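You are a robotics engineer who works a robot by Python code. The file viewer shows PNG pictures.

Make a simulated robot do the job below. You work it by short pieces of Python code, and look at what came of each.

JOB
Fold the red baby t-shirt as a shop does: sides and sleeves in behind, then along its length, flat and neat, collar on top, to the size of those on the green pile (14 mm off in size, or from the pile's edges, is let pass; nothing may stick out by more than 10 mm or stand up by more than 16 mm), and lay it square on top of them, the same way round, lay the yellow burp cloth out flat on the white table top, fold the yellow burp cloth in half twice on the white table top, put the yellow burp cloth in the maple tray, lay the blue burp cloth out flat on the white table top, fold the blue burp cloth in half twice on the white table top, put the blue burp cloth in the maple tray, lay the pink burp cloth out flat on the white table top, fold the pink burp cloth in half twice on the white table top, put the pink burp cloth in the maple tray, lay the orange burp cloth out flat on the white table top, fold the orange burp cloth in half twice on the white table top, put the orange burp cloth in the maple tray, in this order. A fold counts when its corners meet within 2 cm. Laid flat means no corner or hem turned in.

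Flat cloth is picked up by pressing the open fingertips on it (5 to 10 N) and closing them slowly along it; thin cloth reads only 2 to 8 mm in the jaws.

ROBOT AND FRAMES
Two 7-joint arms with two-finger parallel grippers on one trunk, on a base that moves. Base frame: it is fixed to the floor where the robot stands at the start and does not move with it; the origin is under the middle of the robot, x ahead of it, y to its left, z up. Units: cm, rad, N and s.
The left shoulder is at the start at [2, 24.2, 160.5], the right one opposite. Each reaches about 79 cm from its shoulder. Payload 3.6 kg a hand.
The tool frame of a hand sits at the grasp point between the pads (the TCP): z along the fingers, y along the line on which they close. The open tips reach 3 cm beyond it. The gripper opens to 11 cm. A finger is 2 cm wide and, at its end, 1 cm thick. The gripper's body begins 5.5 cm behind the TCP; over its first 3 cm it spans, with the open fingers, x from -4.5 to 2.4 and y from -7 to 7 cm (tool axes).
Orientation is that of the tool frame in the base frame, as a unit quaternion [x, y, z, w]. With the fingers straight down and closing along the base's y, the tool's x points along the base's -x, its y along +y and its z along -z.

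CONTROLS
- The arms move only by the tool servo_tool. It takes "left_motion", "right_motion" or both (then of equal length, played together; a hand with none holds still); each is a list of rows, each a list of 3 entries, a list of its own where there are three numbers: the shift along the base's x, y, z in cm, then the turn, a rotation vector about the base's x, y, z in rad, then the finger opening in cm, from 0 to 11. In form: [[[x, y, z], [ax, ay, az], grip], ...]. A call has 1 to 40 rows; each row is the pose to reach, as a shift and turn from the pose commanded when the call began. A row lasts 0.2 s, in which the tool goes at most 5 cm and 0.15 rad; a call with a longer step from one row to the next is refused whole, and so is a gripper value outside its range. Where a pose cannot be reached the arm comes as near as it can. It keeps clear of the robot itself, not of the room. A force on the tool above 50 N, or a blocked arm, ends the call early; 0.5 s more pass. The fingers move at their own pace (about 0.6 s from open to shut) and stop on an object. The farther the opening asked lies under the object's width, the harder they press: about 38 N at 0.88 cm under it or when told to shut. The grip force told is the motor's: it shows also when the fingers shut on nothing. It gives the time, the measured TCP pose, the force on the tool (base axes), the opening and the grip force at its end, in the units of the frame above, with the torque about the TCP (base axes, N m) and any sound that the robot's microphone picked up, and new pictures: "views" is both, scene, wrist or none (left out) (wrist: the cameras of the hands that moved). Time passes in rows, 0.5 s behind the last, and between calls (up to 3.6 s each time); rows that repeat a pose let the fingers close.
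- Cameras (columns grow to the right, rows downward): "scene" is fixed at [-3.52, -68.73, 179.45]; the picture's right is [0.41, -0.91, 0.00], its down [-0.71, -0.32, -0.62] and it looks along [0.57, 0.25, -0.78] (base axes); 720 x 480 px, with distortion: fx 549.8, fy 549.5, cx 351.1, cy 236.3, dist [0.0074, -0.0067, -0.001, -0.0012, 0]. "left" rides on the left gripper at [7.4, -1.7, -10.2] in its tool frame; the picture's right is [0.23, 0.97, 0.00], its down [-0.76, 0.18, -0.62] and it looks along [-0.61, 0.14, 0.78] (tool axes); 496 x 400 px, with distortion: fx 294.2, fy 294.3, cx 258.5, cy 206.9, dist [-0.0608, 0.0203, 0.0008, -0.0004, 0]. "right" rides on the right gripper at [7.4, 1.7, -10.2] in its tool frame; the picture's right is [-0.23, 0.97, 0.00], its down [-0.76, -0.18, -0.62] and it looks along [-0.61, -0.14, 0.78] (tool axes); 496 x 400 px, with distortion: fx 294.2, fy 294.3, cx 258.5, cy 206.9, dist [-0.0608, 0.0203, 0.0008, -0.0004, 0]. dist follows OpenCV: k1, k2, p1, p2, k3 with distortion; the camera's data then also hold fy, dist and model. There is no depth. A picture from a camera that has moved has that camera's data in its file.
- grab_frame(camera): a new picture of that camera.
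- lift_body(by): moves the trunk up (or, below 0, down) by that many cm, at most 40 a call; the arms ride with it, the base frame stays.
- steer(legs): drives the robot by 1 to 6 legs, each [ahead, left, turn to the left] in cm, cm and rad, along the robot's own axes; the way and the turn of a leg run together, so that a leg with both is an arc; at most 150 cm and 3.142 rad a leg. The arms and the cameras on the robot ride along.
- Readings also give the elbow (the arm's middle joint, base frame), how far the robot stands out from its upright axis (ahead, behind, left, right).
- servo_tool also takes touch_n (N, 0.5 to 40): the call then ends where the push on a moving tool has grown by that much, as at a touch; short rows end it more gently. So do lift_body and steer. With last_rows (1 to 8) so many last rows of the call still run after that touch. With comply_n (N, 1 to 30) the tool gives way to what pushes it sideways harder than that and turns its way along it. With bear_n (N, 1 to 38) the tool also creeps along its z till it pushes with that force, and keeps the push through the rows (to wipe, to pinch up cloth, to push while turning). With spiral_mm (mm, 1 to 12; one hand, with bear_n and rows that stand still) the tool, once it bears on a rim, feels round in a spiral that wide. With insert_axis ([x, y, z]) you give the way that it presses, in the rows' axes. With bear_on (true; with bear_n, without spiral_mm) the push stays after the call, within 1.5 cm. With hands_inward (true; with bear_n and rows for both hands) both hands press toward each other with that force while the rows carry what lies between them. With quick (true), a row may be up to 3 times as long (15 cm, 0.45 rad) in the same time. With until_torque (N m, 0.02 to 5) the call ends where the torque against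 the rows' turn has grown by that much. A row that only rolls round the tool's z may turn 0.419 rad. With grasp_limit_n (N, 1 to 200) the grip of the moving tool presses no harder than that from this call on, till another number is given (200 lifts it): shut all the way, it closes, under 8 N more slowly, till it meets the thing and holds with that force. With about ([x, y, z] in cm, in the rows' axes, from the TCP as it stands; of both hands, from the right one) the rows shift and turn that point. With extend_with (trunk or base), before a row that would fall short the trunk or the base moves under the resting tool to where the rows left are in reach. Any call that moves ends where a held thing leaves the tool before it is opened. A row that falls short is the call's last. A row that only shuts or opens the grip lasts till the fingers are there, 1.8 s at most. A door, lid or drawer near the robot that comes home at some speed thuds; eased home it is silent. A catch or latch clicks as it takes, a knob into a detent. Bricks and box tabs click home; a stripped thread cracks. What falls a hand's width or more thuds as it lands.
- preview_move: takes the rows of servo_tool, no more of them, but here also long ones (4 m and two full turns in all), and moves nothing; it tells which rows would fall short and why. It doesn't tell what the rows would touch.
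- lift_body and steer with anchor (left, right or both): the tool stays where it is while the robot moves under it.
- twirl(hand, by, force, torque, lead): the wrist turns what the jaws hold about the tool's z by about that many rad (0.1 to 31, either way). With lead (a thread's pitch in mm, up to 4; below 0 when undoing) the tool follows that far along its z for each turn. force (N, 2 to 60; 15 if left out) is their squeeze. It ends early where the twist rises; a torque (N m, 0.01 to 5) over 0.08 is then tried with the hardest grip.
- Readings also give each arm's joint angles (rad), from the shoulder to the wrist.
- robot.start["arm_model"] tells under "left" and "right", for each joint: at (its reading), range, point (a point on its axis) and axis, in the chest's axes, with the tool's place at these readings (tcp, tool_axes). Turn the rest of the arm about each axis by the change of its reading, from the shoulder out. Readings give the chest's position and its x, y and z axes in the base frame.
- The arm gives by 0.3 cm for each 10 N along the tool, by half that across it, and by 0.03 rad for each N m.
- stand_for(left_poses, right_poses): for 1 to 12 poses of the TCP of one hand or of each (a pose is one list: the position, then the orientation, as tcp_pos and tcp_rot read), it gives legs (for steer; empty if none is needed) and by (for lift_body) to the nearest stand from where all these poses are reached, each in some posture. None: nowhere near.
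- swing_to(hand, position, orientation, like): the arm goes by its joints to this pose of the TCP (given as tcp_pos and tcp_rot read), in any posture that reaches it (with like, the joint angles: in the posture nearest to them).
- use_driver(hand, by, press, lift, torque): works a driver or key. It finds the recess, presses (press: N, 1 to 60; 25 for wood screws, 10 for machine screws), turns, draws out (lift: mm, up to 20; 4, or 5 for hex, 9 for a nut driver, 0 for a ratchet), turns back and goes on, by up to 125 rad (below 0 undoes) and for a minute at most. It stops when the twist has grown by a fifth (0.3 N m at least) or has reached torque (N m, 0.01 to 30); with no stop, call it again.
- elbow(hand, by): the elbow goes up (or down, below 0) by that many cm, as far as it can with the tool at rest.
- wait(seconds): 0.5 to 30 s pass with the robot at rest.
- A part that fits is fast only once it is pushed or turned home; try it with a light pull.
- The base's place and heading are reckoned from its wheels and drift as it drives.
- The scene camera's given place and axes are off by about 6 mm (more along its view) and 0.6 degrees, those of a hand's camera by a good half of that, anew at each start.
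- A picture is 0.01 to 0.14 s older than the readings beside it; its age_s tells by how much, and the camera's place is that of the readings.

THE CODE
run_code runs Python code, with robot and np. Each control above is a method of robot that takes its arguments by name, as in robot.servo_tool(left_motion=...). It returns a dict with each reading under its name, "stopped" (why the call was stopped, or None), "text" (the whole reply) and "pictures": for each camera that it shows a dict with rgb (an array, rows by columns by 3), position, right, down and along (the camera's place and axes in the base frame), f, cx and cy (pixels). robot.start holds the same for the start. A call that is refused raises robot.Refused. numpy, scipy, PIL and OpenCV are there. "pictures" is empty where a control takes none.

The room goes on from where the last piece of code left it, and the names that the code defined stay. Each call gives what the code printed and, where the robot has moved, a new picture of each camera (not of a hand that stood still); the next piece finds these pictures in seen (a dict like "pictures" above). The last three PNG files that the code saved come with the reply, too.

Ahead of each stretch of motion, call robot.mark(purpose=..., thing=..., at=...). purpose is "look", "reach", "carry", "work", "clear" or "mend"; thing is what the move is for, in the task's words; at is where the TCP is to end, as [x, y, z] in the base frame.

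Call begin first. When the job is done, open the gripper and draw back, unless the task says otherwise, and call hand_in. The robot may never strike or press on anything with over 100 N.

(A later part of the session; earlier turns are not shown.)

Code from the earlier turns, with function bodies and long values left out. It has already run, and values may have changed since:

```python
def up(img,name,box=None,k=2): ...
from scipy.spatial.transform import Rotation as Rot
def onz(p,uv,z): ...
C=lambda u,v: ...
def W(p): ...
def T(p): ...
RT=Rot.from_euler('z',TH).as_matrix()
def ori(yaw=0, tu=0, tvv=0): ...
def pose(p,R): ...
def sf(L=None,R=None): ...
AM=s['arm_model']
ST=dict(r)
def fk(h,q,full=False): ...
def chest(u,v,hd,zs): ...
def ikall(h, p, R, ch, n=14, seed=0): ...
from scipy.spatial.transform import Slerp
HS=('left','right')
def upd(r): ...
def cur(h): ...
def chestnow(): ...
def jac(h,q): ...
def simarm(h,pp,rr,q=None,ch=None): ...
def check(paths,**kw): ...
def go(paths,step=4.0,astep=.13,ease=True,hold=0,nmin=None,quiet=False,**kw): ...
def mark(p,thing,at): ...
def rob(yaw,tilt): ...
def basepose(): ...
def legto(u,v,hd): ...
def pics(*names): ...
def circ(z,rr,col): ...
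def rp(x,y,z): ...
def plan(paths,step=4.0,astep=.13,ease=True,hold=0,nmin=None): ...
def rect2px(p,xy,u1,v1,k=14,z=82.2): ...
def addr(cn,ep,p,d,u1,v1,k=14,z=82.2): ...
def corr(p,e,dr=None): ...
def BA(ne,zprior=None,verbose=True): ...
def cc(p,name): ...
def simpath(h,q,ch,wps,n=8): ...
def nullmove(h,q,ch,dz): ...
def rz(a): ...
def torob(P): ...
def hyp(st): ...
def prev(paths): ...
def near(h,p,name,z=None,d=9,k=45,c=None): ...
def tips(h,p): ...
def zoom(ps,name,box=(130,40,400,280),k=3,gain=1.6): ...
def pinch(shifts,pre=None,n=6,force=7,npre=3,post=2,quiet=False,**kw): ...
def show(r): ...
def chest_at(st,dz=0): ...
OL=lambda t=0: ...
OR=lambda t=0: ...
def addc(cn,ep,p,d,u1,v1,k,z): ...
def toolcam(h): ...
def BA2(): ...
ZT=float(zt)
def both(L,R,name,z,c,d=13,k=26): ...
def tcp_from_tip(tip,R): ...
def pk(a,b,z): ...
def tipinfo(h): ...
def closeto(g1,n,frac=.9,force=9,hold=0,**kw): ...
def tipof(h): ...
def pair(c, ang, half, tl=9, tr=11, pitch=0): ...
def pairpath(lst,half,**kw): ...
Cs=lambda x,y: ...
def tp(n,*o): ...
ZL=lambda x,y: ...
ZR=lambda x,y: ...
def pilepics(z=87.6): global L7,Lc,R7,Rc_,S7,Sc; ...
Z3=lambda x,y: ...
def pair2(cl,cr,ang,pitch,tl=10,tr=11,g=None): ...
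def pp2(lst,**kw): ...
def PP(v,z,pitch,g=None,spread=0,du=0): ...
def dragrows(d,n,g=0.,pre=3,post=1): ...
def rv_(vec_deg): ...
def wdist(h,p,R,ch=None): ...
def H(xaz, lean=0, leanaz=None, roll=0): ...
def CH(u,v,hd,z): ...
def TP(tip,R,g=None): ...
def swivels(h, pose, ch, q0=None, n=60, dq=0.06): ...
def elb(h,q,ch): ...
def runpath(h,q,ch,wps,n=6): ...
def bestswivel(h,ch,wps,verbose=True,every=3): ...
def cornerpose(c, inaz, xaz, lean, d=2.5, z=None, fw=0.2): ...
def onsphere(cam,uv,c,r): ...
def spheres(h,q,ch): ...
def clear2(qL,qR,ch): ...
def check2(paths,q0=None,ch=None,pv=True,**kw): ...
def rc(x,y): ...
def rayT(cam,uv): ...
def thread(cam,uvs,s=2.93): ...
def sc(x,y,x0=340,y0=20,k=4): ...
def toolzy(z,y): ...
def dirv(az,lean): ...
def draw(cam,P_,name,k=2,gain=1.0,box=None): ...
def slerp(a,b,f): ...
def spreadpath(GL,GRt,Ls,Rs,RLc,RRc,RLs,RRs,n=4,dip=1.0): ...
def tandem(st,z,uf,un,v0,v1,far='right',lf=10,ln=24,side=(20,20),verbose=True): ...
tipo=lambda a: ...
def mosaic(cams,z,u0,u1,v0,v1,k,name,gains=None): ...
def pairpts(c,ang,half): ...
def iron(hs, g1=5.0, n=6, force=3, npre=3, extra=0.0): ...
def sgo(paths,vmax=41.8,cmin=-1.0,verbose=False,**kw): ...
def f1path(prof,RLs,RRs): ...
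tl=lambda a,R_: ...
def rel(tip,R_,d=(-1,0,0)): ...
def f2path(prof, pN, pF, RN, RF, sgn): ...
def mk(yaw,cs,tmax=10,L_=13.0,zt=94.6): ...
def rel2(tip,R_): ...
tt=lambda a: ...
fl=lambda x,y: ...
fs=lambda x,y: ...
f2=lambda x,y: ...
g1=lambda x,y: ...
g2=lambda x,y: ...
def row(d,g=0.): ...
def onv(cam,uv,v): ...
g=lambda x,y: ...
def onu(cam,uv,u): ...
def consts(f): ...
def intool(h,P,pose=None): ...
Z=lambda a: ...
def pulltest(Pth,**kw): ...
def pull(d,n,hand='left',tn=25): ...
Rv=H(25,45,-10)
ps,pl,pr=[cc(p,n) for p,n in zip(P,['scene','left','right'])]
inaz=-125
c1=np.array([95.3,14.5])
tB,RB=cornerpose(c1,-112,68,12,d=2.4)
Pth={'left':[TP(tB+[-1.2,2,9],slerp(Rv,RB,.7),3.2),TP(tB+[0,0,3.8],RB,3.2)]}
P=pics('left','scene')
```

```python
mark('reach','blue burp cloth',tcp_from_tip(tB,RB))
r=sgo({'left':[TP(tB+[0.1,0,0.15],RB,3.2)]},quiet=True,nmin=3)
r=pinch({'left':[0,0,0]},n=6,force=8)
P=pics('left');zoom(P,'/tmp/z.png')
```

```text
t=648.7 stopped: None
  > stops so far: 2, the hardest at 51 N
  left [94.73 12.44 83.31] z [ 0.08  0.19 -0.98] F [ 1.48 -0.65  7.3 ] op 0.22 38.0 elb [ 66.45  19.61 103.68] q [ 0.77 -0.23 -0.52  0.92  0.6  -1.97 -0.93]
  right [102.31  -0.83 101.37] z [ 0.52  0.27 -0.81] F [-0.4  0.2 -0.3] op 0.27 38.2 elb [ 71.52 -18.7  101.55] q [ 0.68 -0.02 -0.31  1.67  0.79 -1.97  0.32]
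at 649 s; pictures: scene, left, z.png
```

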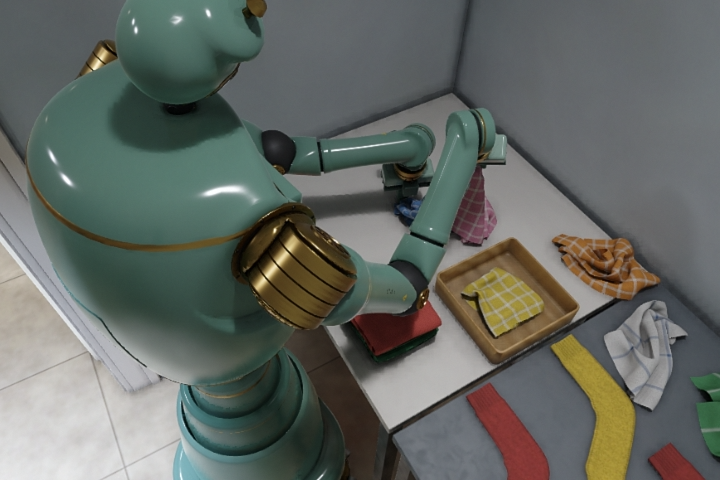

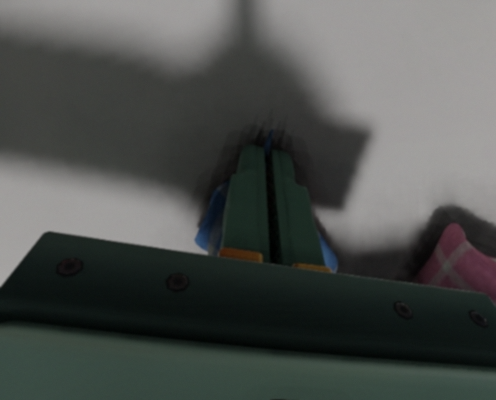

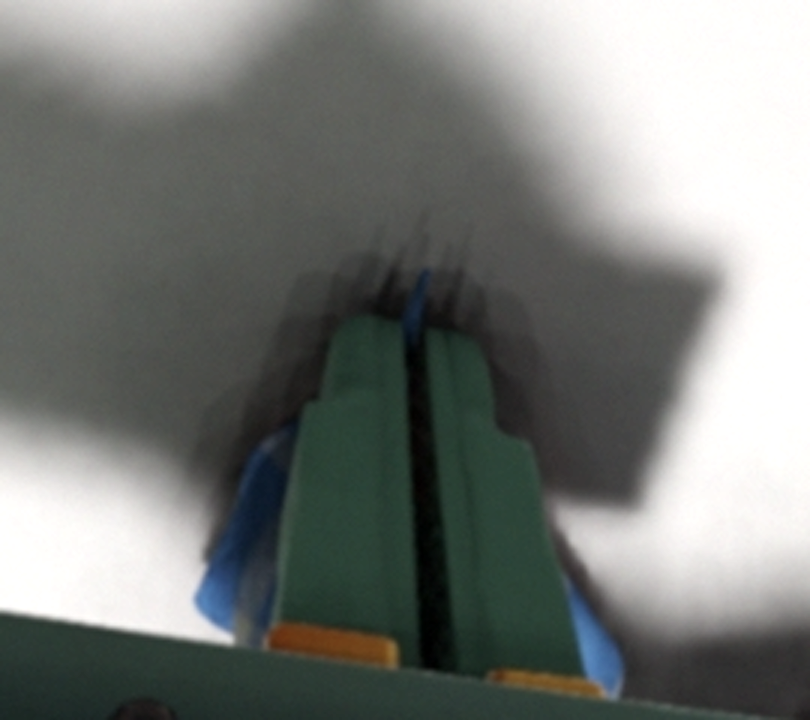

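```python
R2=H(100,18,10)
Pth={'left':[TP(tipof('left')+[-.5,.3,3],RB,0),TP([89,16,92],slerp(RB,R2,.5),0),TP([81,18,99],R2,0)]}
check2(Pth)
mark('work','blue burp cloth',Pth['left'][-1][0])
r=sgo(Pth)
P=pics('scene','left','right');ps,pl,pr=[cc(p,n) for p,n in zip(P,['scene','left','right'])]
zoom([P[0]],'/tmp/zs.png',box=(300,110,520,290),k=5,gain=1.3)
```

```text
9 rows: every row is in reach
  left q_end [ 0.27 -0.4  -0.17  2.25  0.66 -2.86 -0.48] elb [54.3 13.4 98. ] | arm max v 30.8, elbow min z 98.0, q2min -0.40 q4min 0.96 q6 -2.86..-2.03 err 5.1
  clearance 1.0 (11, 19) row 1
t=651.5 stopped: stopped in row 7 (left hand): the arm was blocked (forearm on something outside); the commanded pose is now the measured one
  > the left forearm leant on something, up to 27 N
  > stops so far: 3, the hardest at 51 N
  > stopped in row 7 (left hand): the arm was blocked (forearm on something outside); the commanded pose is now the measured one
  left [86.89 15.78 95.6 ] z [ 0.2   0.09 -0.98] F [-0.42 -0.44 -0.4 ] op 0.22 38.4 elb [ 67.56  37.99 109.19] q [ 1.05  0.4  -1.2   1.81  1.6  -2.21  0.18]
  right [102.34  -0.86 101.34] z [ 0.52  0.27 -0.81] F [-0.08 -0.06 -1.2 ] op 0.27 38.5 elb [ 71.52 -18.7  101.55] q [ 0.69 -0.02 -0.31  1.67  0.8  -1.97  0.32]
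at 653 s; pictures: scene, left, zs.png
```

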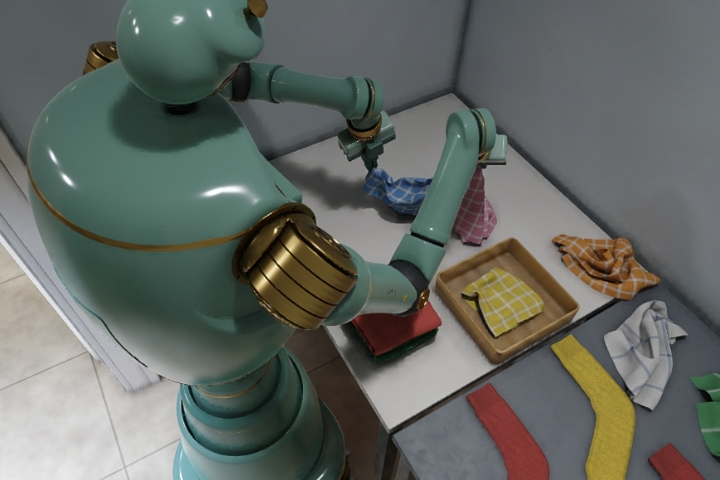

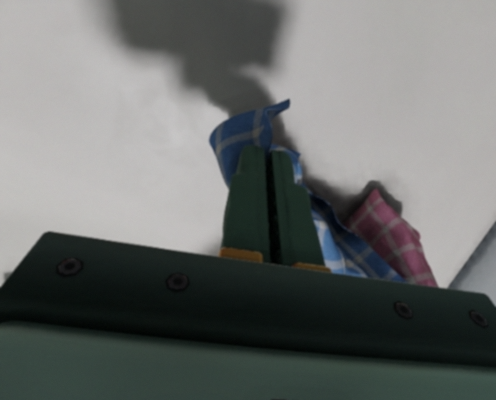

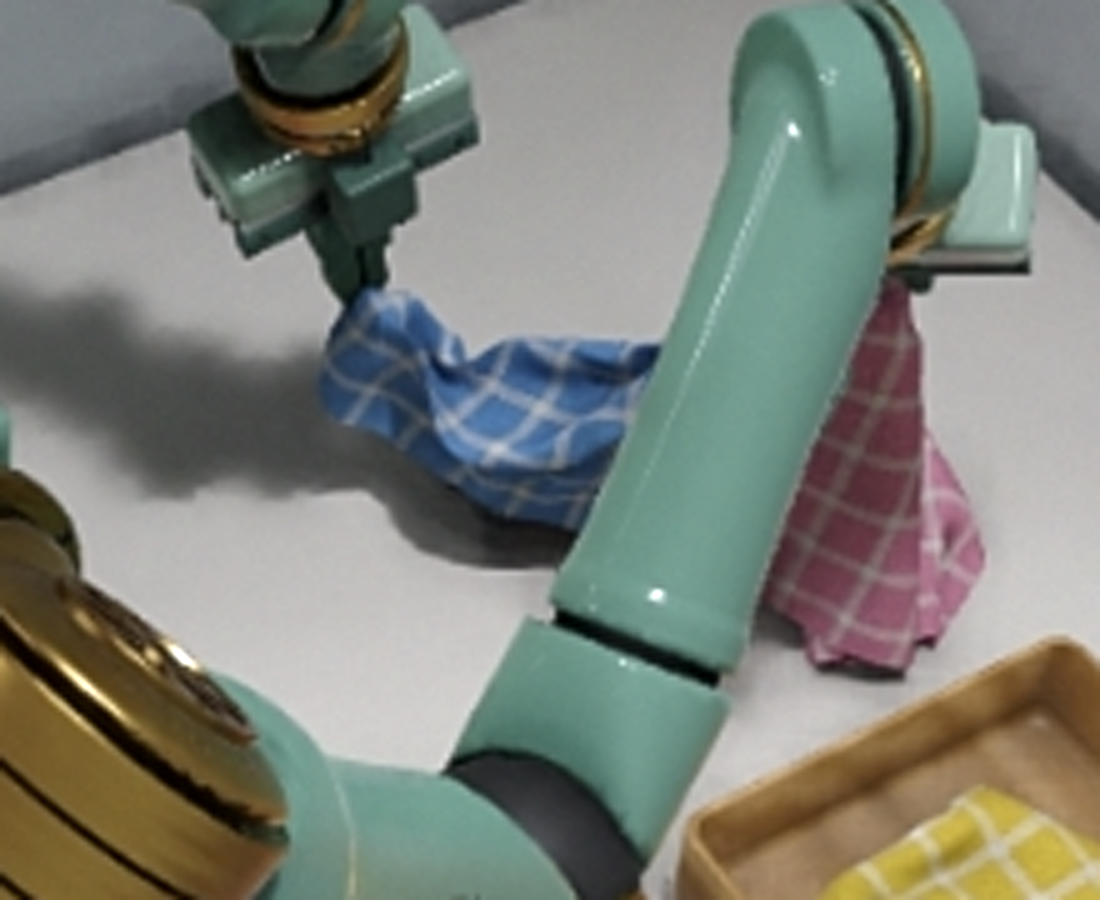

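```python
def sgo(paths,vmax=41.8,cmin=-1.0,verbose=False,**kw):
    pk={k:kw[k] for k in('step','astep','ease','hold','nmin') if k in kw}
    rows,ab=plan(paths,**pk);ch=chestnow();n=len(next(iter(rows.values())))
    txt=robot.preview_move(**{h+'_motion':v[:40] for h,v in rows.items()})['text'];bad=[] if 'every row is in reach' in txt else [txt]
    if n>40: bad.append('%d rows'%n)
    QQ={}
    for h in HS:
        q=np.array(ST[h+'_joint angles'],float)
        if h in rows:
            Q,El,err=simarm(h,*ab[h],q=q,ch=ch);QQ[h]=Q;sp=np.array([spheres(h,x,ch) for x in Q]);mv=(sp[...,1]+sp[...,3]).max(1)
            if mv.max()>vmax and mv.max()>mv[0]+.1: bad.append('%s max v %.1f'%(h,mv.max()))
            if Q[:,3].min()<.55: bad.append('%s q4 %.2f'%(h,Q[:,3].min()))
            if (sp[...,0]+sp[...,3]).max()>128.5: bad.append('%s back wall'%h)
            lo,hi=np.array(AM[h]['range']).T;mg=np.minimum(Q-lo,hi-Q).min(0);m0=np.minimum(q-lo,hi-q)
            if ((mg<.1)&(mg<m0-.01)).any(): bad.append('%s joint margin %s'%(h,mg.round(2)))
            if err.max()>.3: bad.append('%s err %.1f'%(h,err.max()))
        else: QQ[h]=np.array([q]*n)
    c=min(clear2(a,b,ch)[0] for a,b in zip(QQ['left'],QQ['right']))
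    if c<cmin: bad.append('clearance %.1f'%c)
    if bad:
        check2(paths,pv=False,**pk);raise RuntimeError('not moved: '+'; '.join(bad))
    return go(paths,**kw)
ch=chestnow();print(ch[0],ST['trunk travel left (down, up)'],basepose())
for q in swivels('left',cur('left'),ch,ST['left_joint angles'])[::2]:
    e=ch[0]+ch[1]@fk('left',q,True)[2][3];print(q.round(2),e.round(1))
```

```text
[ 46.46   0.23 125.64] [-37.1, 39.3] (array([43.52, -0.18]), np.float64(9.463687849338232))
[ 2.05  0.12 -2.45  1.82  1.79 -0.88  0.03] [ 73.4  31.3 135.3]
[ 1.97  0.21 -2.33  1.82  1.75 -1.04  0.07] [ 73.4  33.9 132.9]
[ 1.87  0.29 -2.21  1.82  1.72 -1.19  0.1 ] [ 73.2  36.  130.2]
[ 1.77  0.36 -2.07  1.82  1.69 -1.34  0.12] [ 72.8  37.7 127.3]
[ 1.66  0.4  -1.93  1.82  1.67 -1.49  0.13] [ 72.2  38.9 124.3]
[ 1.54  0.44 -1.78  1.82  1.66 -1.64  0.15] [ 71.5  39.6 121.2]
[ 1.42  0.45 -1.64  1.82  1.64 -1.78  0.16] [ 70.7  39.9 118.1]
[ 1.29  0.45 -1.49  1.82  1.63 -1.92  0.17] [ 69.7  39.7 115.1]
[ 1.17  0.43 -1.34  1.82  1.61 -2.07  0.17] [ 68.7  39.1 112.2]
[ 1.05  0.4  -1.2   1.82  1.6  -2.21  0.18] [ 67.6  38.  109.3]
[ 0.94  0.35 -1.06  1.82  1.59 -2.36  0.18] [ 66.4  36.5 106.6]
[ 0.83  0.28 -0.92  1.82  1.57 -2.51  0.19] [ 65.1  34.4 104.1]
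[ 0.74  0.2  -0.79  1.82  1.55 -2.66  0.18] [ 63.7  31.9 102. ]
at 653 s; pictures: none, as the robot has not moved
```

```python
mark('mend','left elbow off the wall',cur('left')[0])
r=upd(robot.elbow(hand='left',by=-6));show(r)
P=pics('scene','left','right');ps,pl,pr=[cc(p,n) for p,n in zip(P,['scene','left','right'])]
print(tipof('left'),np.linalg.norm(tipof('left')-[100.5,1.5,99]))
```

```text
t=653.5 stopped: None
  > the left forearm leant on something, up to 7 N
  > stops so far: 3, the hardest at 51 N
  left [86.81 15.94 95.54] z [ 0.2   0.09 -0.98] F [ 0.78 -0.05  0.1 ] op 0.22 37.7 elb [ 64.8   34.   103.55] q [ 0.81  0.27 -0.89  1.81  1.57 -2.55  0.19]
  right [102.34  -0.81 101.33] z [ 0.52  0.27 -0.81] F [ 0.36  0.02 -0.5 ] op 0.27 37.8 elb [ 71.59 -18.46 101.37] q [ 0.69 -0.02 -0.31  1.67  0.8  -1.97  0.32]
[87.41 16.22 92.61] 20.707379965298227
at 654 s; pictures: scene
```

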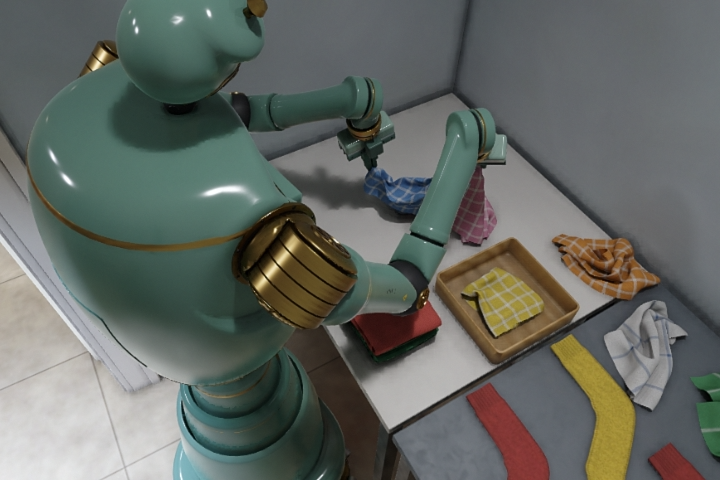

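```python
def simseq(h,poses,q=None,ch=None,start=None,n=10,pr=True):
    ch=ch or chestnow();q=np.array(ST[h+'_joint angles'] if q is None else q,float)
    o,Rc=ch;p,R=fk(h,q);p=o+Rc@p;R=Rot.from_matrix(RT@Rc@R);out=[]
    lo,hi=np.array(AM[h]['range']).T
    for P_,R_,*_ in poses:
        ts=np.linspace(0,1,n+1)[1:];Q,El,err=simarm(h,p+np.outer(ts,np.array(P_)-p),Slerp([0,1],Rot.concatenate([R,R_]))(ts),q,ch)
        q=Q[-1];p=np.array(P_);R=R_;sp=np.array([spheres(h,x,ch) for x in Q]);out.append(q)
        if pr: print('  ',h[0],np.round(P_,1),'q',q.round(2),'elb',El[-1].round(0),'maxv %.1f marg %.2f q4min %.2f err %.1f'%((sp[...,1]+sp[...,3]).max(),np.minimum(Q-lo,hi-Q).min(),Q[:,3].min(),err.max()))
    return out
Rr=cur('right')[1];print(tipof('right'))
for lean in(35,45):
    print('lean',lean)
    simseq('left',[TP([90,14,99],H(105,lean,-5)),TP([86,12,103],H(105,lean,-15)),TP([85,22,93],H(105,lean,-15)),TP([84,28,84],H(105,25,-15))])
simseq('right',[TP([108,-4,103],Rr),TP([109,6,94],H(-100,30,30)),TP([110,14,84],H(-80,30,30))])
```

```text
[103.9   -0.01  98.89]
lean 35
   l [ 88.3  14.1 101.5] q [ 0.7   0.28 -0.79  2.08  1.09 -2.21  0.25] elb [ 62.  34. 102.] maxv 40.1 marg 0.35 q4min 1.85 err 0.0
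   l [ 84.3  12.4 105.5] q [ 0.7   0.25 -0.74  2.25  1.36 -2.46  0.49] elb [ 62.  33. 102.] maxv 40.0 marg 0.26 q4min 2.10 err 0.0
   l [83.3 22.4 95.5] q [ 0.37  0.57 -0.57  2.22  1.01 -1.78 -0.09] elb [ 51.  41. 100.] maxv 47.4 marg 0.24 q4min 2.22 err 0.0
   l [82.8 28.3 86.7] q [ 0.31  0.65 -0.55  1.98  1.04 -1.59 -0.31] elb [ 49.  43. 101.] maxv 49.2 marg 0.31 q4min 1.98 err 0.0
lean 45
   l [ 87.9  14.2 101.1] q [ 0.62  0.35 -0.84  2.17  0.79 -1.96  0.15] elb [ 59.  36. 100.] maxv 41.7 marg 0.35 q4min 1.86 err 0.0
   l [ 84.   12.5 105.1] q [ 0.59  0.31 -0.76  2.34  1.   -2.14  0.26] elb [ 59.  35. 100.] maxv 41.6 marg 0.17 q4min 2.19 err 0.0
   l [83.  22.5 95.1] q [ 0.31  0.72 -0.66  2.27  0.75 -1.41 -0.1 ] elb [ 49.  45. 102.] maxv 50.5 marg 0.16 q4min 2.27 err 0.0
   l [82.8 28.3 86.7] q [ 0.4   0.76 -0.71  1.98  1.05 -1.49 -0.23] elb [ 50.  46. 103.] maxv 51.7 marg 0.27 q4min 1.98 err 0.0
   r [106.4  -4.8 105.4] q [ 0.83  0.02 -0.21  1.57  0.9  -2.04  0.27] elb [ 75. -19. 104.] maxv 4.1 marg 0.38 q4min 1.57 err 0.0
   r [107.7   5.2  96.6] q [ 0.95 -0.05 -0.52  1.09  0.78 -1.62 -0.25] elb [ 77. -16. 107.] maxv 9.2 marg 0.35 q4min 1.09 err 0.0
   r [108.7  13.2  86.6] q [ 2.97 -0.4   0.21  0.03  2.46 -2.86  3.  ] elb [ 55. -11. 154.] maxv 16.7 marg 0.00 q4min 0.03 err 91.9
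at 654 s; pictures: none, as the robot has not moved
```

```python
Ra=H(-60,58,18);Rb=H(-60,45,25)
La=H(100,42,-5);Lb=H(100,48,-10)
Pth={'right':[TP([110,1,104],slerp(Rr,Ra,.5),0),TP([116,3,104],Ra,0),TP([114,4,96],Ra,0),TP([109,6,88],slerp(Ra,Rb,.6),0),TP([105.5,7,84],Rb,0)],
     'left':[TP([93,17,98],slerp(cur('left')[1],La,.6),0),TP([99,18,103],La,0),TP([98,19,102],La,0),TP([95,20,101],Lb,0),TP([93,20,100],Lb,0)]}
q=check2(Pth)
simseq('right',Pth['right']);simseq('left',Pth['left']);
```

```text
18 rows: every row is in reach
  left q_end [ 0.58  0.49 -0.65  2.13  0.85 -1.68 -0.18] elb [ 57.4  39.7 101.5] | arm max v 45.7, elbow min z 101.5, q2min 0.27 q4min 1.82 q6 -2.53..-1.68 err 0.0
  right q_end [ 0.78  0.15 -0.97  1.21  0.44 -1.05 -0.69] elb [ 73.4 -22.1 102.4] | arm max v 10.3, elbow min z 101.6, q2min -0.02 q4min 1.21 q6 -1.97..-1.03 err 0.0
  clearance 7.8 (19, 19) row 0
   r [107.9   0.4 106.1] q [ 0.9   0.12 -0.56  1.53  0.71 -1.72 -0.18] elb [ 77. -21. 106.] maxv 4.8 marg 0.39 q4min 1.53 err 0.0
   r [113.6   2.2 105.6] q [ 1.06  0.22 -0.85  1.3   0.56 -1.19 -0.77] elb [ 79. -24. 109.] maxv 6.6 marg 0.53 q4min 1.30 err 0.0
   r [111.6   3.2  97.6] q [ 0.93  0.2  -0.91  1.25  0.36 -1.04 -0.71] elb [ 77. -23. 106.] maxv 7.6 marg 0.60 q4min 1.25 err 0.0
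   r [106.9   5.1  89.9] q [ 0.83  0.16 -0.95  1.22  0.39 -1.03 -0.69] elb [ 75. -22. 104.] maxv 9.4 marg 0.57 q4min 1.22 err 0.0
   r [103.6   6.1  86.1] q [ 0.78  0.15 -0.97  1.21  0.44 -1.05 -0.69] elb [ 73. -22. 102.] maxv 10.3 marg 0.55 q4min 1.21 err 0.0
   l [ 91.5  17.  100.6] q [ 0.78  0.3  -0.75  1.91  1.19 -2.19 -0.02] elb [ 64.  35. 103.] maxv 40.9 marg 0.34 q4min 1.83 err 0.0
   l [ 97.   18.2 105.2] q [ 0.84  0.3  -0.69  1.85  0.98 -1.9  -0.14] elb [ 65.  35. 105.] maxv 41.3 marg 0.60 q4min 1.85 err 0.0
   l [ 96.   19.2 104.2] q [ 0.8   0.34 -0.69  1.89  0.98 -1.88 -0.15] elb [ 64.  36. 104.] maxv 42.3 marg 0.62 q4min 1.86 err 0.0
   l [ 92.8  20.4 103. ] q [ 0.65  0.46 -0.65  2.06  0.88 -1.68 -0.2 ] elb [ 59.  39. 102.] maxv 45.3 marg 0.45 q4min 1.91 err 0.0
   l [ 90.8  20.4 102. ] q [ 0.59  0.49 -0.65  2.13  0.85 -1.68 -0.18] elb [ 57.  40. 102.] maxv 45.8 marg 0.39 q4min 2.07 err 0.0
at 654 s; pictures: scene
```

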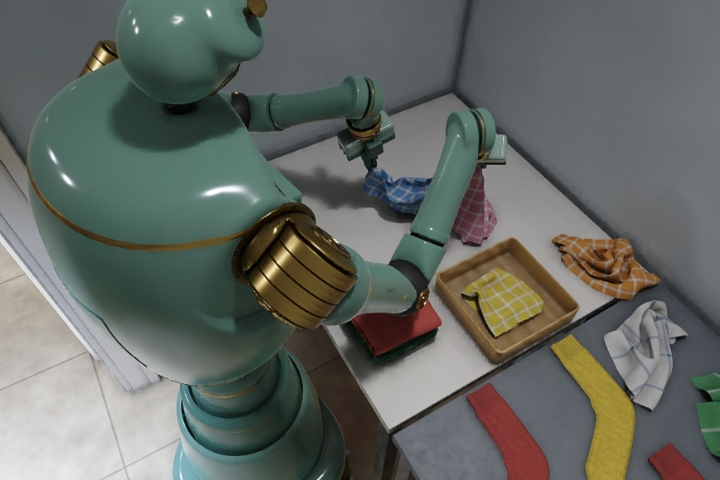

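```python
P1={h:v[:2] for h,v in Pth.items()};P1['left']=[TP([93,16,98],slerp(cur('left')[1],La,.6),0),TP([98,17,103],La,0)]
mark('carry','pink burp cloth out of the way of the blue burp cloth',P1['right'][-1][0])
r=sgo(P1)
ch=chestnow()
for q in swivels('left',cur('left'),ch,ST['left_joint angles'])[::1]:
    e=ch[0]+ch[1]@fk('left',q,True)[2][3]
    if e[2]<106: print(q.round(2),e.round(1))
P=pics('scene');zoom(P,'/tmp/zs.png',box=(360,90,600,290),k=5,gain=1.3)
```

```text
t=656.6 stopped: None
  > stops so far: 3, the hardest at 51 N
  left [ 96.15  17.09 105.31] z [ 0.67 -0.06 -0.74] F [-0.36 -0.52  0.1 ] op 0.22 38.1 elb [ 65.6   36.04 105.56] q [ 0.87  0.32 -0.76  1.89  1.   -1.91 -0.06]
  right [113.77   2.16 105.65] z [ 0.81  0.26 -0.53] F [ 0.58  0.06 -0.2 ] op 0.27 37.5 elb [ 79.12 -23.71 109.45] q [ 1.05  0.22 -0.84  1.3   0.56 -1.19 -0.79]
[ 0.86  0.32 -0.77  1.88  1.   -1.9  -0.06] [ 65.4  36.  105.4]
[ 0.82  0.27 -0.7   1.88  0.97 -1.94 -0.11] [ 64.9  34.5 104.2]
[ 0.77  0.22 -0.63  1.88  0.93 -1.97 -0.16] [ 64.5  32.9 103.2]
[ 0.73  0.16 -0.57  1.88  0.9  -2.   -0.22] [ 64.1  31.2 102.2]
[ 0.7   0.1  -0.51  1.88  0.85 -2.02 -0.28] [ 63.7  29.4 101.5]
[ 0.67  0.04 -0.45  1.88  0.81 -2.04 -0.35] [ 63.3  27.6 100.8]
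[ 0.64 -0.02 -0.4   1.88  0.76 -2.05 -0.41] [ 62.9  25.7 100.4]
[ 0.61 -0.08 -0.34  1.88  0.71 -2.06 -0.48] [ 62.6  23.9 100.1]
[ 0.59 -0.14 -0.29  1.88  0.66 -2.05 -0.55] [ 62.2  22.1 100. ]
[ 0.58 -0.21 -0.25  1.88  0.6  -2.05 -0.62] [ 62.   20.3 100.1]
[ 0.56 -0.27 -0.2   1.88  0.55 -2.04 -0.7 ] [ 61.7  18.5 100.3]
at 657 s; pictures: scene, right, left, zs.png
```

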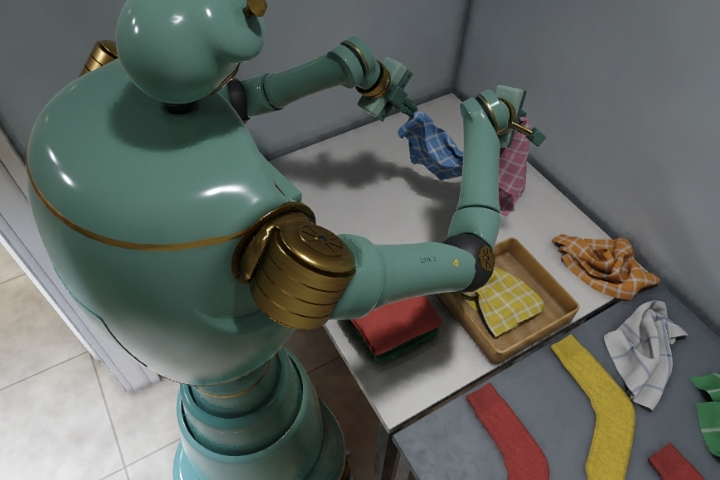

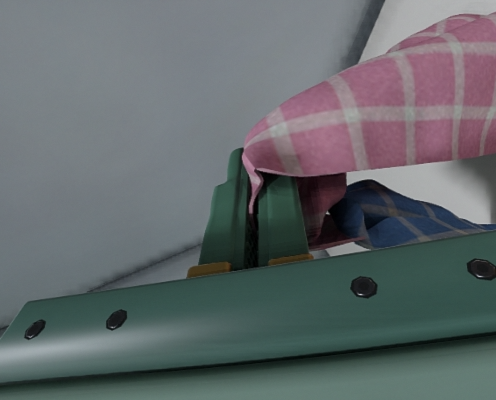

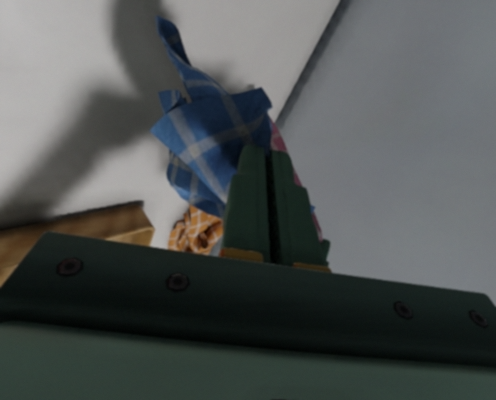

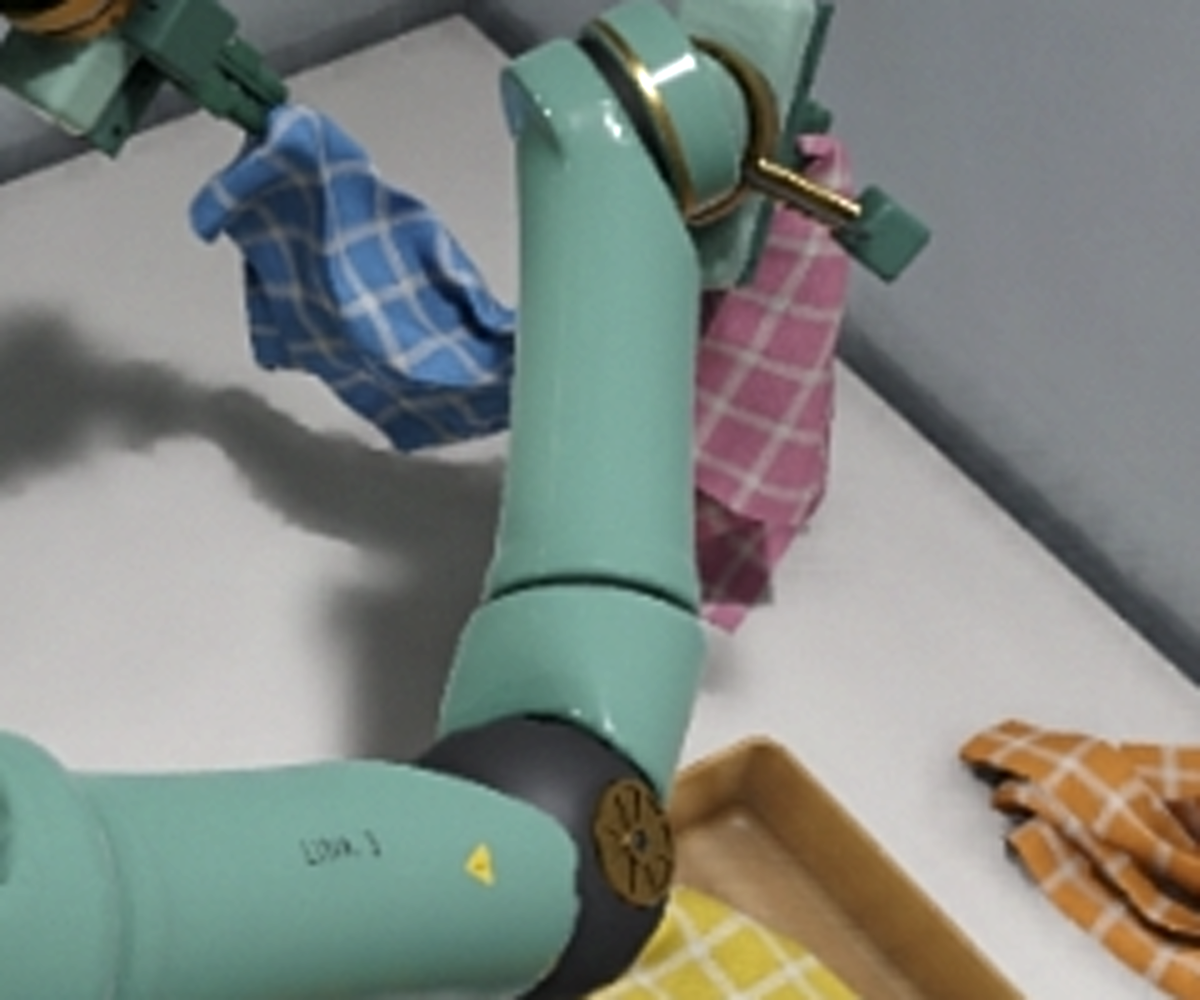

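```python
mark('mend','left elbow clear of the wall',cur('left')[0])
r=upd(robot.elbow(hand='left',by=-4.8));show(r)
Pth={'right':[TP([114,4,96],Ra,0),TP([110,6,88],slerp(Ra,Rb,.6),0),TP([106.5,7,84],Rb,0)],
     'left':[TP([98,18,102],La,0),TP([97,20,101],La,0),TP([96,21,100],La,0)]}
q=check2(Pth)
```

```text
t=658.8 stopped: None
  > stops so far: 3, the hardest at 51 N
  left [ 96.09  17.1  105.18] z [ 0.67 -0.06 -0.74] F [-0.27 -0.82 -0.1 ] op 0.22 37.8 elb [ 63.44  26.97 100.55] q [ 0.65  0.01 -0.43  1.89  0.79 -2.05 -0.37]
  right [113.77   2.15 105.62] z [ 0.8   0.27 -0.53] F [-0.59  0.8  -0.4 ] op 0.27 37.5 elb [ 79.12 -23.71 109.45] q [ 1.05  0.22 -0.84  1.3   0.56 -1.19 -0.78]
8 rows: every row is in reach
  left q_end [ 0.55  0.13 -0.38  1.97  0.82 -1.96 -0.44] elb [59.7 30.2 98.9] | arm max v 36.2, elbow min z 98.9, q2min 0.02 q4min 1.89 q6 -2.04..-1.96 err 0.0
  right q_end [ 0.8   0.14 -0.96  1.16  0.45 -1.01 -0.72] elb [ 73.8 -21.5 102.9] | arm max v 10.3, elbow min z 102.9, q2min 0.14 q4min 1.16 q6 -1.16..-0.99 err 0.0
  clearance 11.2 (23, 13) row 4
at 659 s; pictures: scene
```

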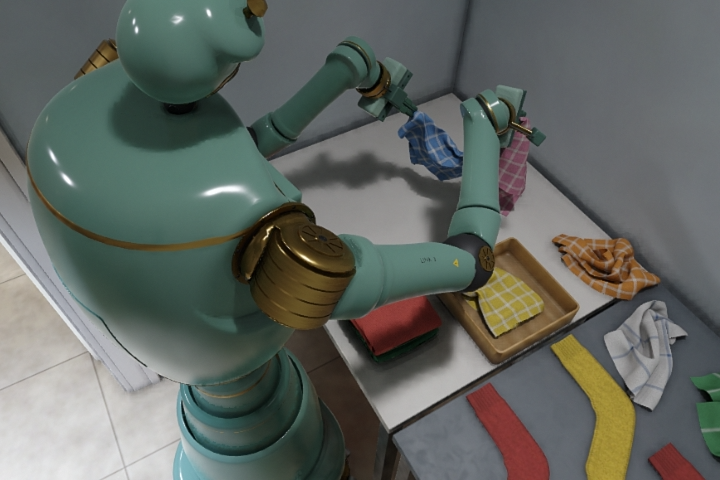

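```python
mark('carry','pink burp cloth out of the way of the blue burp cloth',Pth['right'][-1][0])
r=sgo(Pth,quiet=True)
p,R,_=cur('right');zt=T(R.apply([0,0,1]));t=tipof('right')
Rw=H(30,50,35)
Pth={'right':[TP(t-zt*.5,R,2.5),TP(t-zt*5+[0,-1,1.5],R,2.8),TP([95,0,92],H(-20,50,30),3.2),TP([88,3,92],Rw,3.2)],
     'left':[TP([96,21,100],La,0),TP([96.2,21,100.5],La,0),TP([97.5,20,105],H(100,48,-5),0),TP([98.5,19,109],H(100,52,-5),0)]}
q=check2(Pth)
mark('clear','pink burp cloth',Pth['right'][-1][0])
r=sgo(Pth)
P=pics('scene','left','right');ps,pl,pr=[cc(p,n) for p,n in zip(P,['scene','left','right'])]
zoom([P[0]],'/tmp/zs.png',box=(360,70,560,260),k=5,gain=1.3);up(P[2]['rgb'],'/tmp/r.png')
```

```text
17 rows: every row is in reach
  left q_end [ 0.68  0.07 -0.39  2.01  0.79 -1.99 -0.41] elb [ 63.5  28.8 101.2] | arm max v 36.3, elbow min z 98.9, q2min 0.07 q4min 1.96 q6 -1.99..-1.96 err 0.0
  right q_end [ 0.82  0.61 -1.38  2.15  0.47 -1.42 -1.54] elb [ 73.  -35.6 105.7] | arm max v 10.1, elbow min z 101.7, q2min 0.14 q4min 1.18 q6 -1.42..-1.02 err 0.0
  clearance 11.3 (23, 13) row 2
t=665.8 stopped: None
  > stops so far: 3, the hardest at 51 N
  left [ 96.21  19.17 111.  ] z [ 0.78 -0.07 -0.62] F [-0.24 -0.68 -0.4 ] op 0.22 37.6 elb [ 63.69  28.8  101.28] q [ 0.69  0.07 -0.39  2.    0.8  -2.01 -0.39]
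  right [86.07  1.82 93.91] z [ 0.63  0.44 -0.64] F [0.21 0.9  0.5 ] op 3.23 0.0 elb [ 73.   -35.57 105.54] q [ 0.82  0.61 -1.39  2.15  0.48 -1.43 -1.53]
at 666 s; pictures: scene, right, left, zs.png, r.png
```

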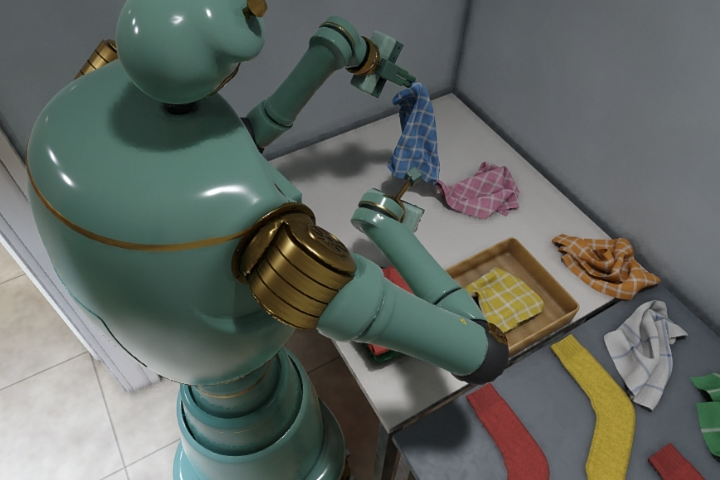

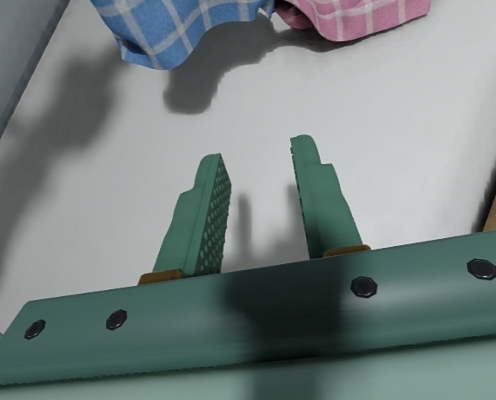

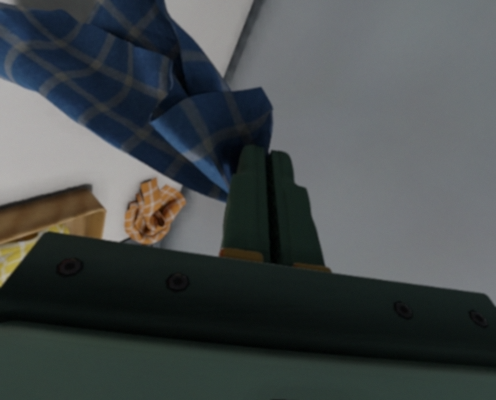

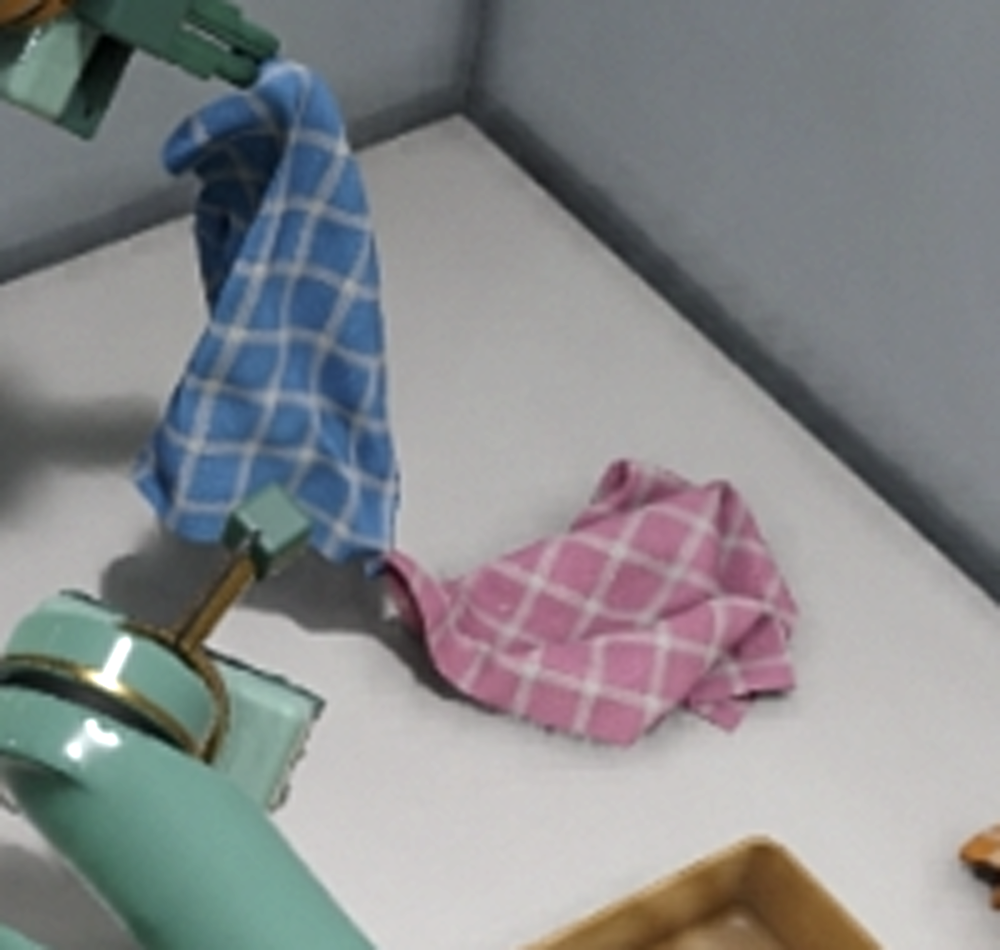

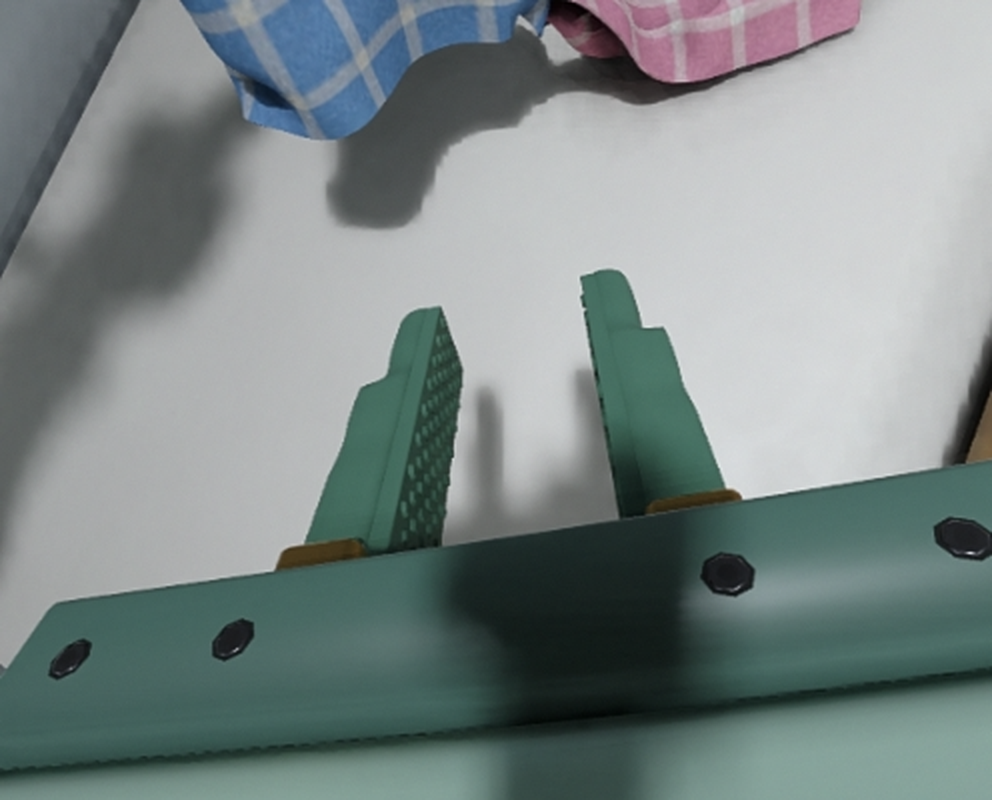

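```python
zoom([P[2]],'/tmp/zr.png',box=(80,0,340,100),k=5,gain=1.2)
zoom([P[0]],'/tmp/zs.png',box=(375,130,465,205),k=12,gain=1.3)
zoom([P[1]],'/tmp/zl.png',box=(0,0,300,220),k=4,gain=2.4)
lk=tp('link',(ps,(360+388/5,70+553/5)),(pr,(275,2)))
print(np.linalg.norm(lk-tipof('left')))
for uv in[(122,59),(120,45),(114,34)]:
    x=tp('corner',(ps,(360+137/5,70+475/5)),(pr,uv));print(np.linalg.norm(x-tipof('left')))
x=tp('low',(ps,(360+190/5,70+540/5)),(pr,(165,69)));print(np.linalg.norm(x-tipof('left')))
```

```text
link [100.75   8.41  87.51] [0.27, 0.27]
24.16830062027902
corner [92.7  17.5  88.97] [0.11, 0.11]
21.048999685243405
corner [93.14 17.67 89.14] [0.37, 0.37]
20.749931664048795
corner [92.48 16.31 90.9 ] [0.71, 0.71]
19.405497275613396
low [91.69 11.57 90.7 ] [0.1, 0.1]
21.01734535888741
at 666 s; pictures: zr.png, zs.png, zl.png
```

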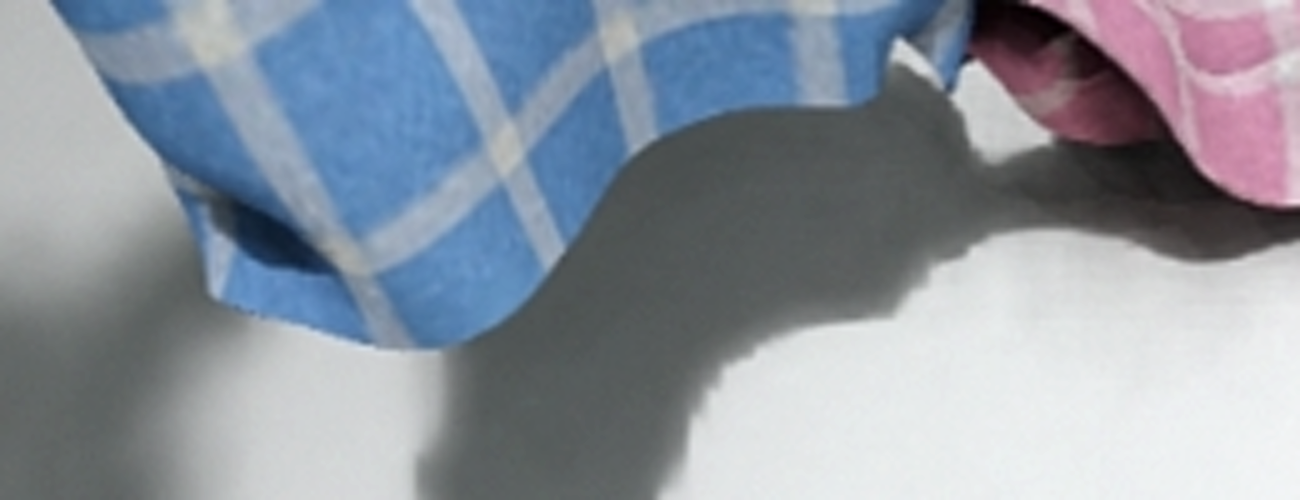

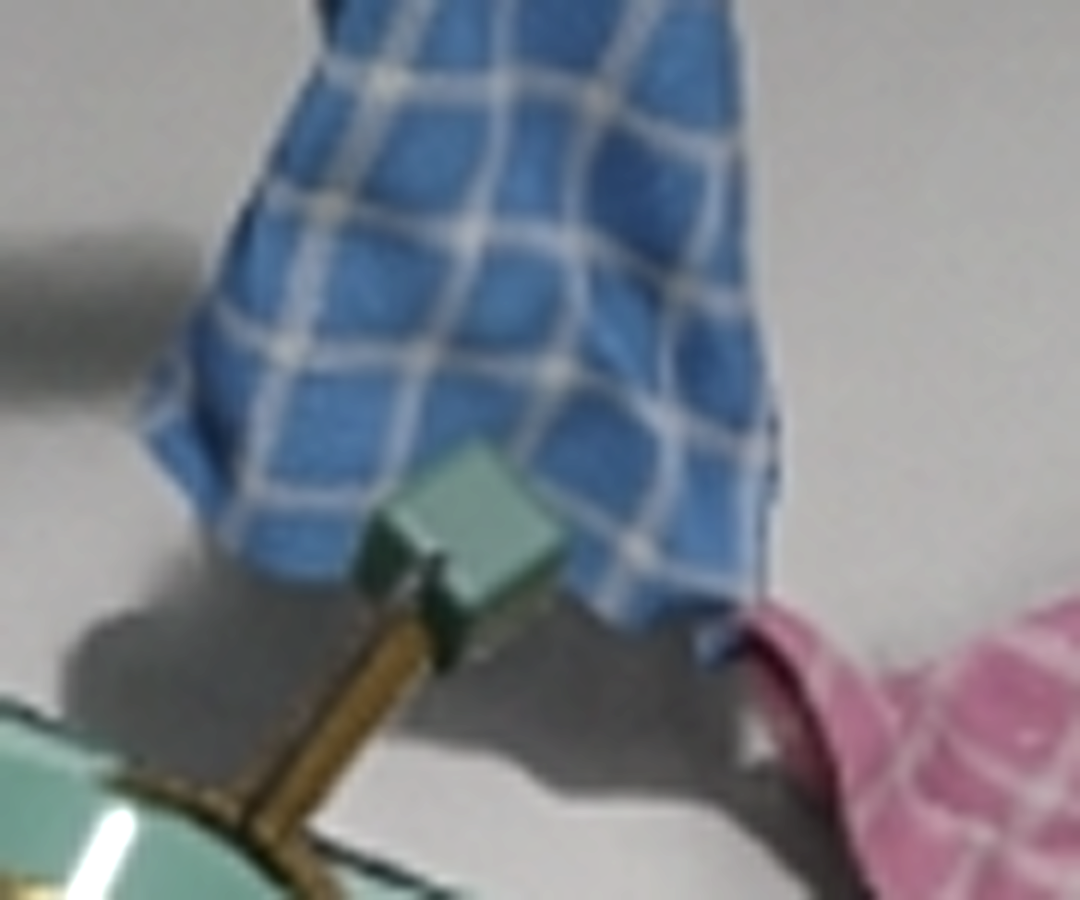

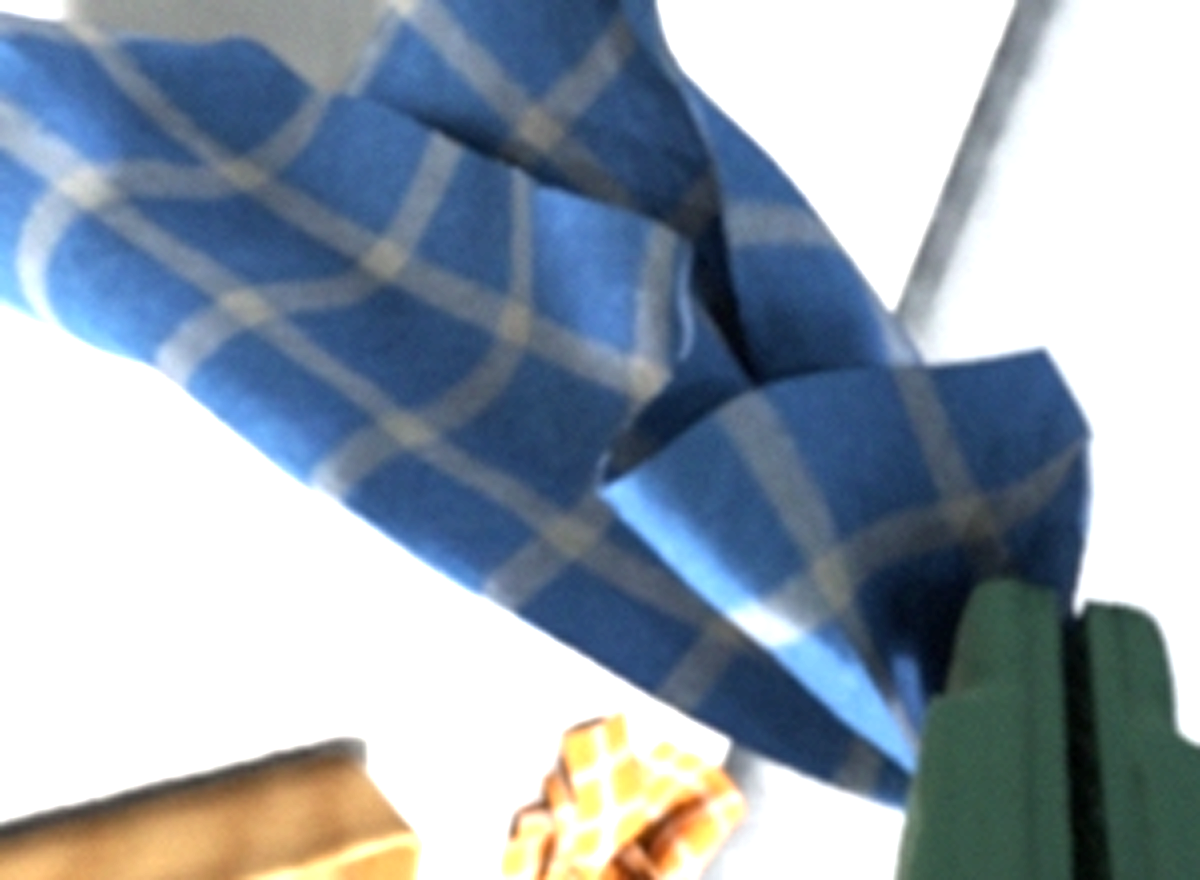

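```python
Lc=H(100,52,-5)
Pth={'left':[TP([99.5,19.3,101.5],Lc,0),TP([104.5,20.5,96.5],Lc,0),TP([110,22,92.5],Lc,0),TP([114,23,90.5],Lc,0)]}
q=check2(Pth)
mark('work','blue burp cloth',Pth['left'][-1][0])
r=sgo(Pth,step=3.2)
P=pics('scene','left','right');ps,pl,pr=[cc(p,n) for p,n in zip(P,['scene','left','right'])]
zoom([P[0]],'/tmp/zs.png',box=(380,110,540,240),k=7,gain=1.3);mosaic([ps,pr],ZT+.5,86,110,2,28,24,'/tmp/m.png',gains=[1.3,1.1])
```

```text
9 rows: every row is in reach
  left q_end [ 0.91  0.09 -0.6   0.89  0.52 -0.81 -0.88] elb [ 68.3  29.7 106.1] | arm max v 37.8, elbow min z 99.4, q2min 0.09 q4min 0.89 q6 -1.94..-0.81 err 0.0
  clearance 12.7 (13, 14) row 2
t=669.2 stopped: None
  > stops so far: 3, the hardest at 51 N
  left [111.33  23.38  91.9 ] z [ 0.79 -0.07 -0.61] F [-0.52 -0.14 -1.6 ] op 0.22 38.0 elb [ 68.12  29.97 106.11] q [ 0.91  0.1  -0.62  0.91  0.52 -0.8  -0.86]
  right [85.92  1.76 93.81] z [ 0.63  0.44 -0.64] F [-0.72  0.47  0.  ] op 3.23 0.1 elb [ 72.92 -35.48 105.45] q [ 0.82  0.61 -1.39  2.15  0.48 -1.44 -1.53]
at 669 s; pictures: scene, left, zs.png, m.png
```

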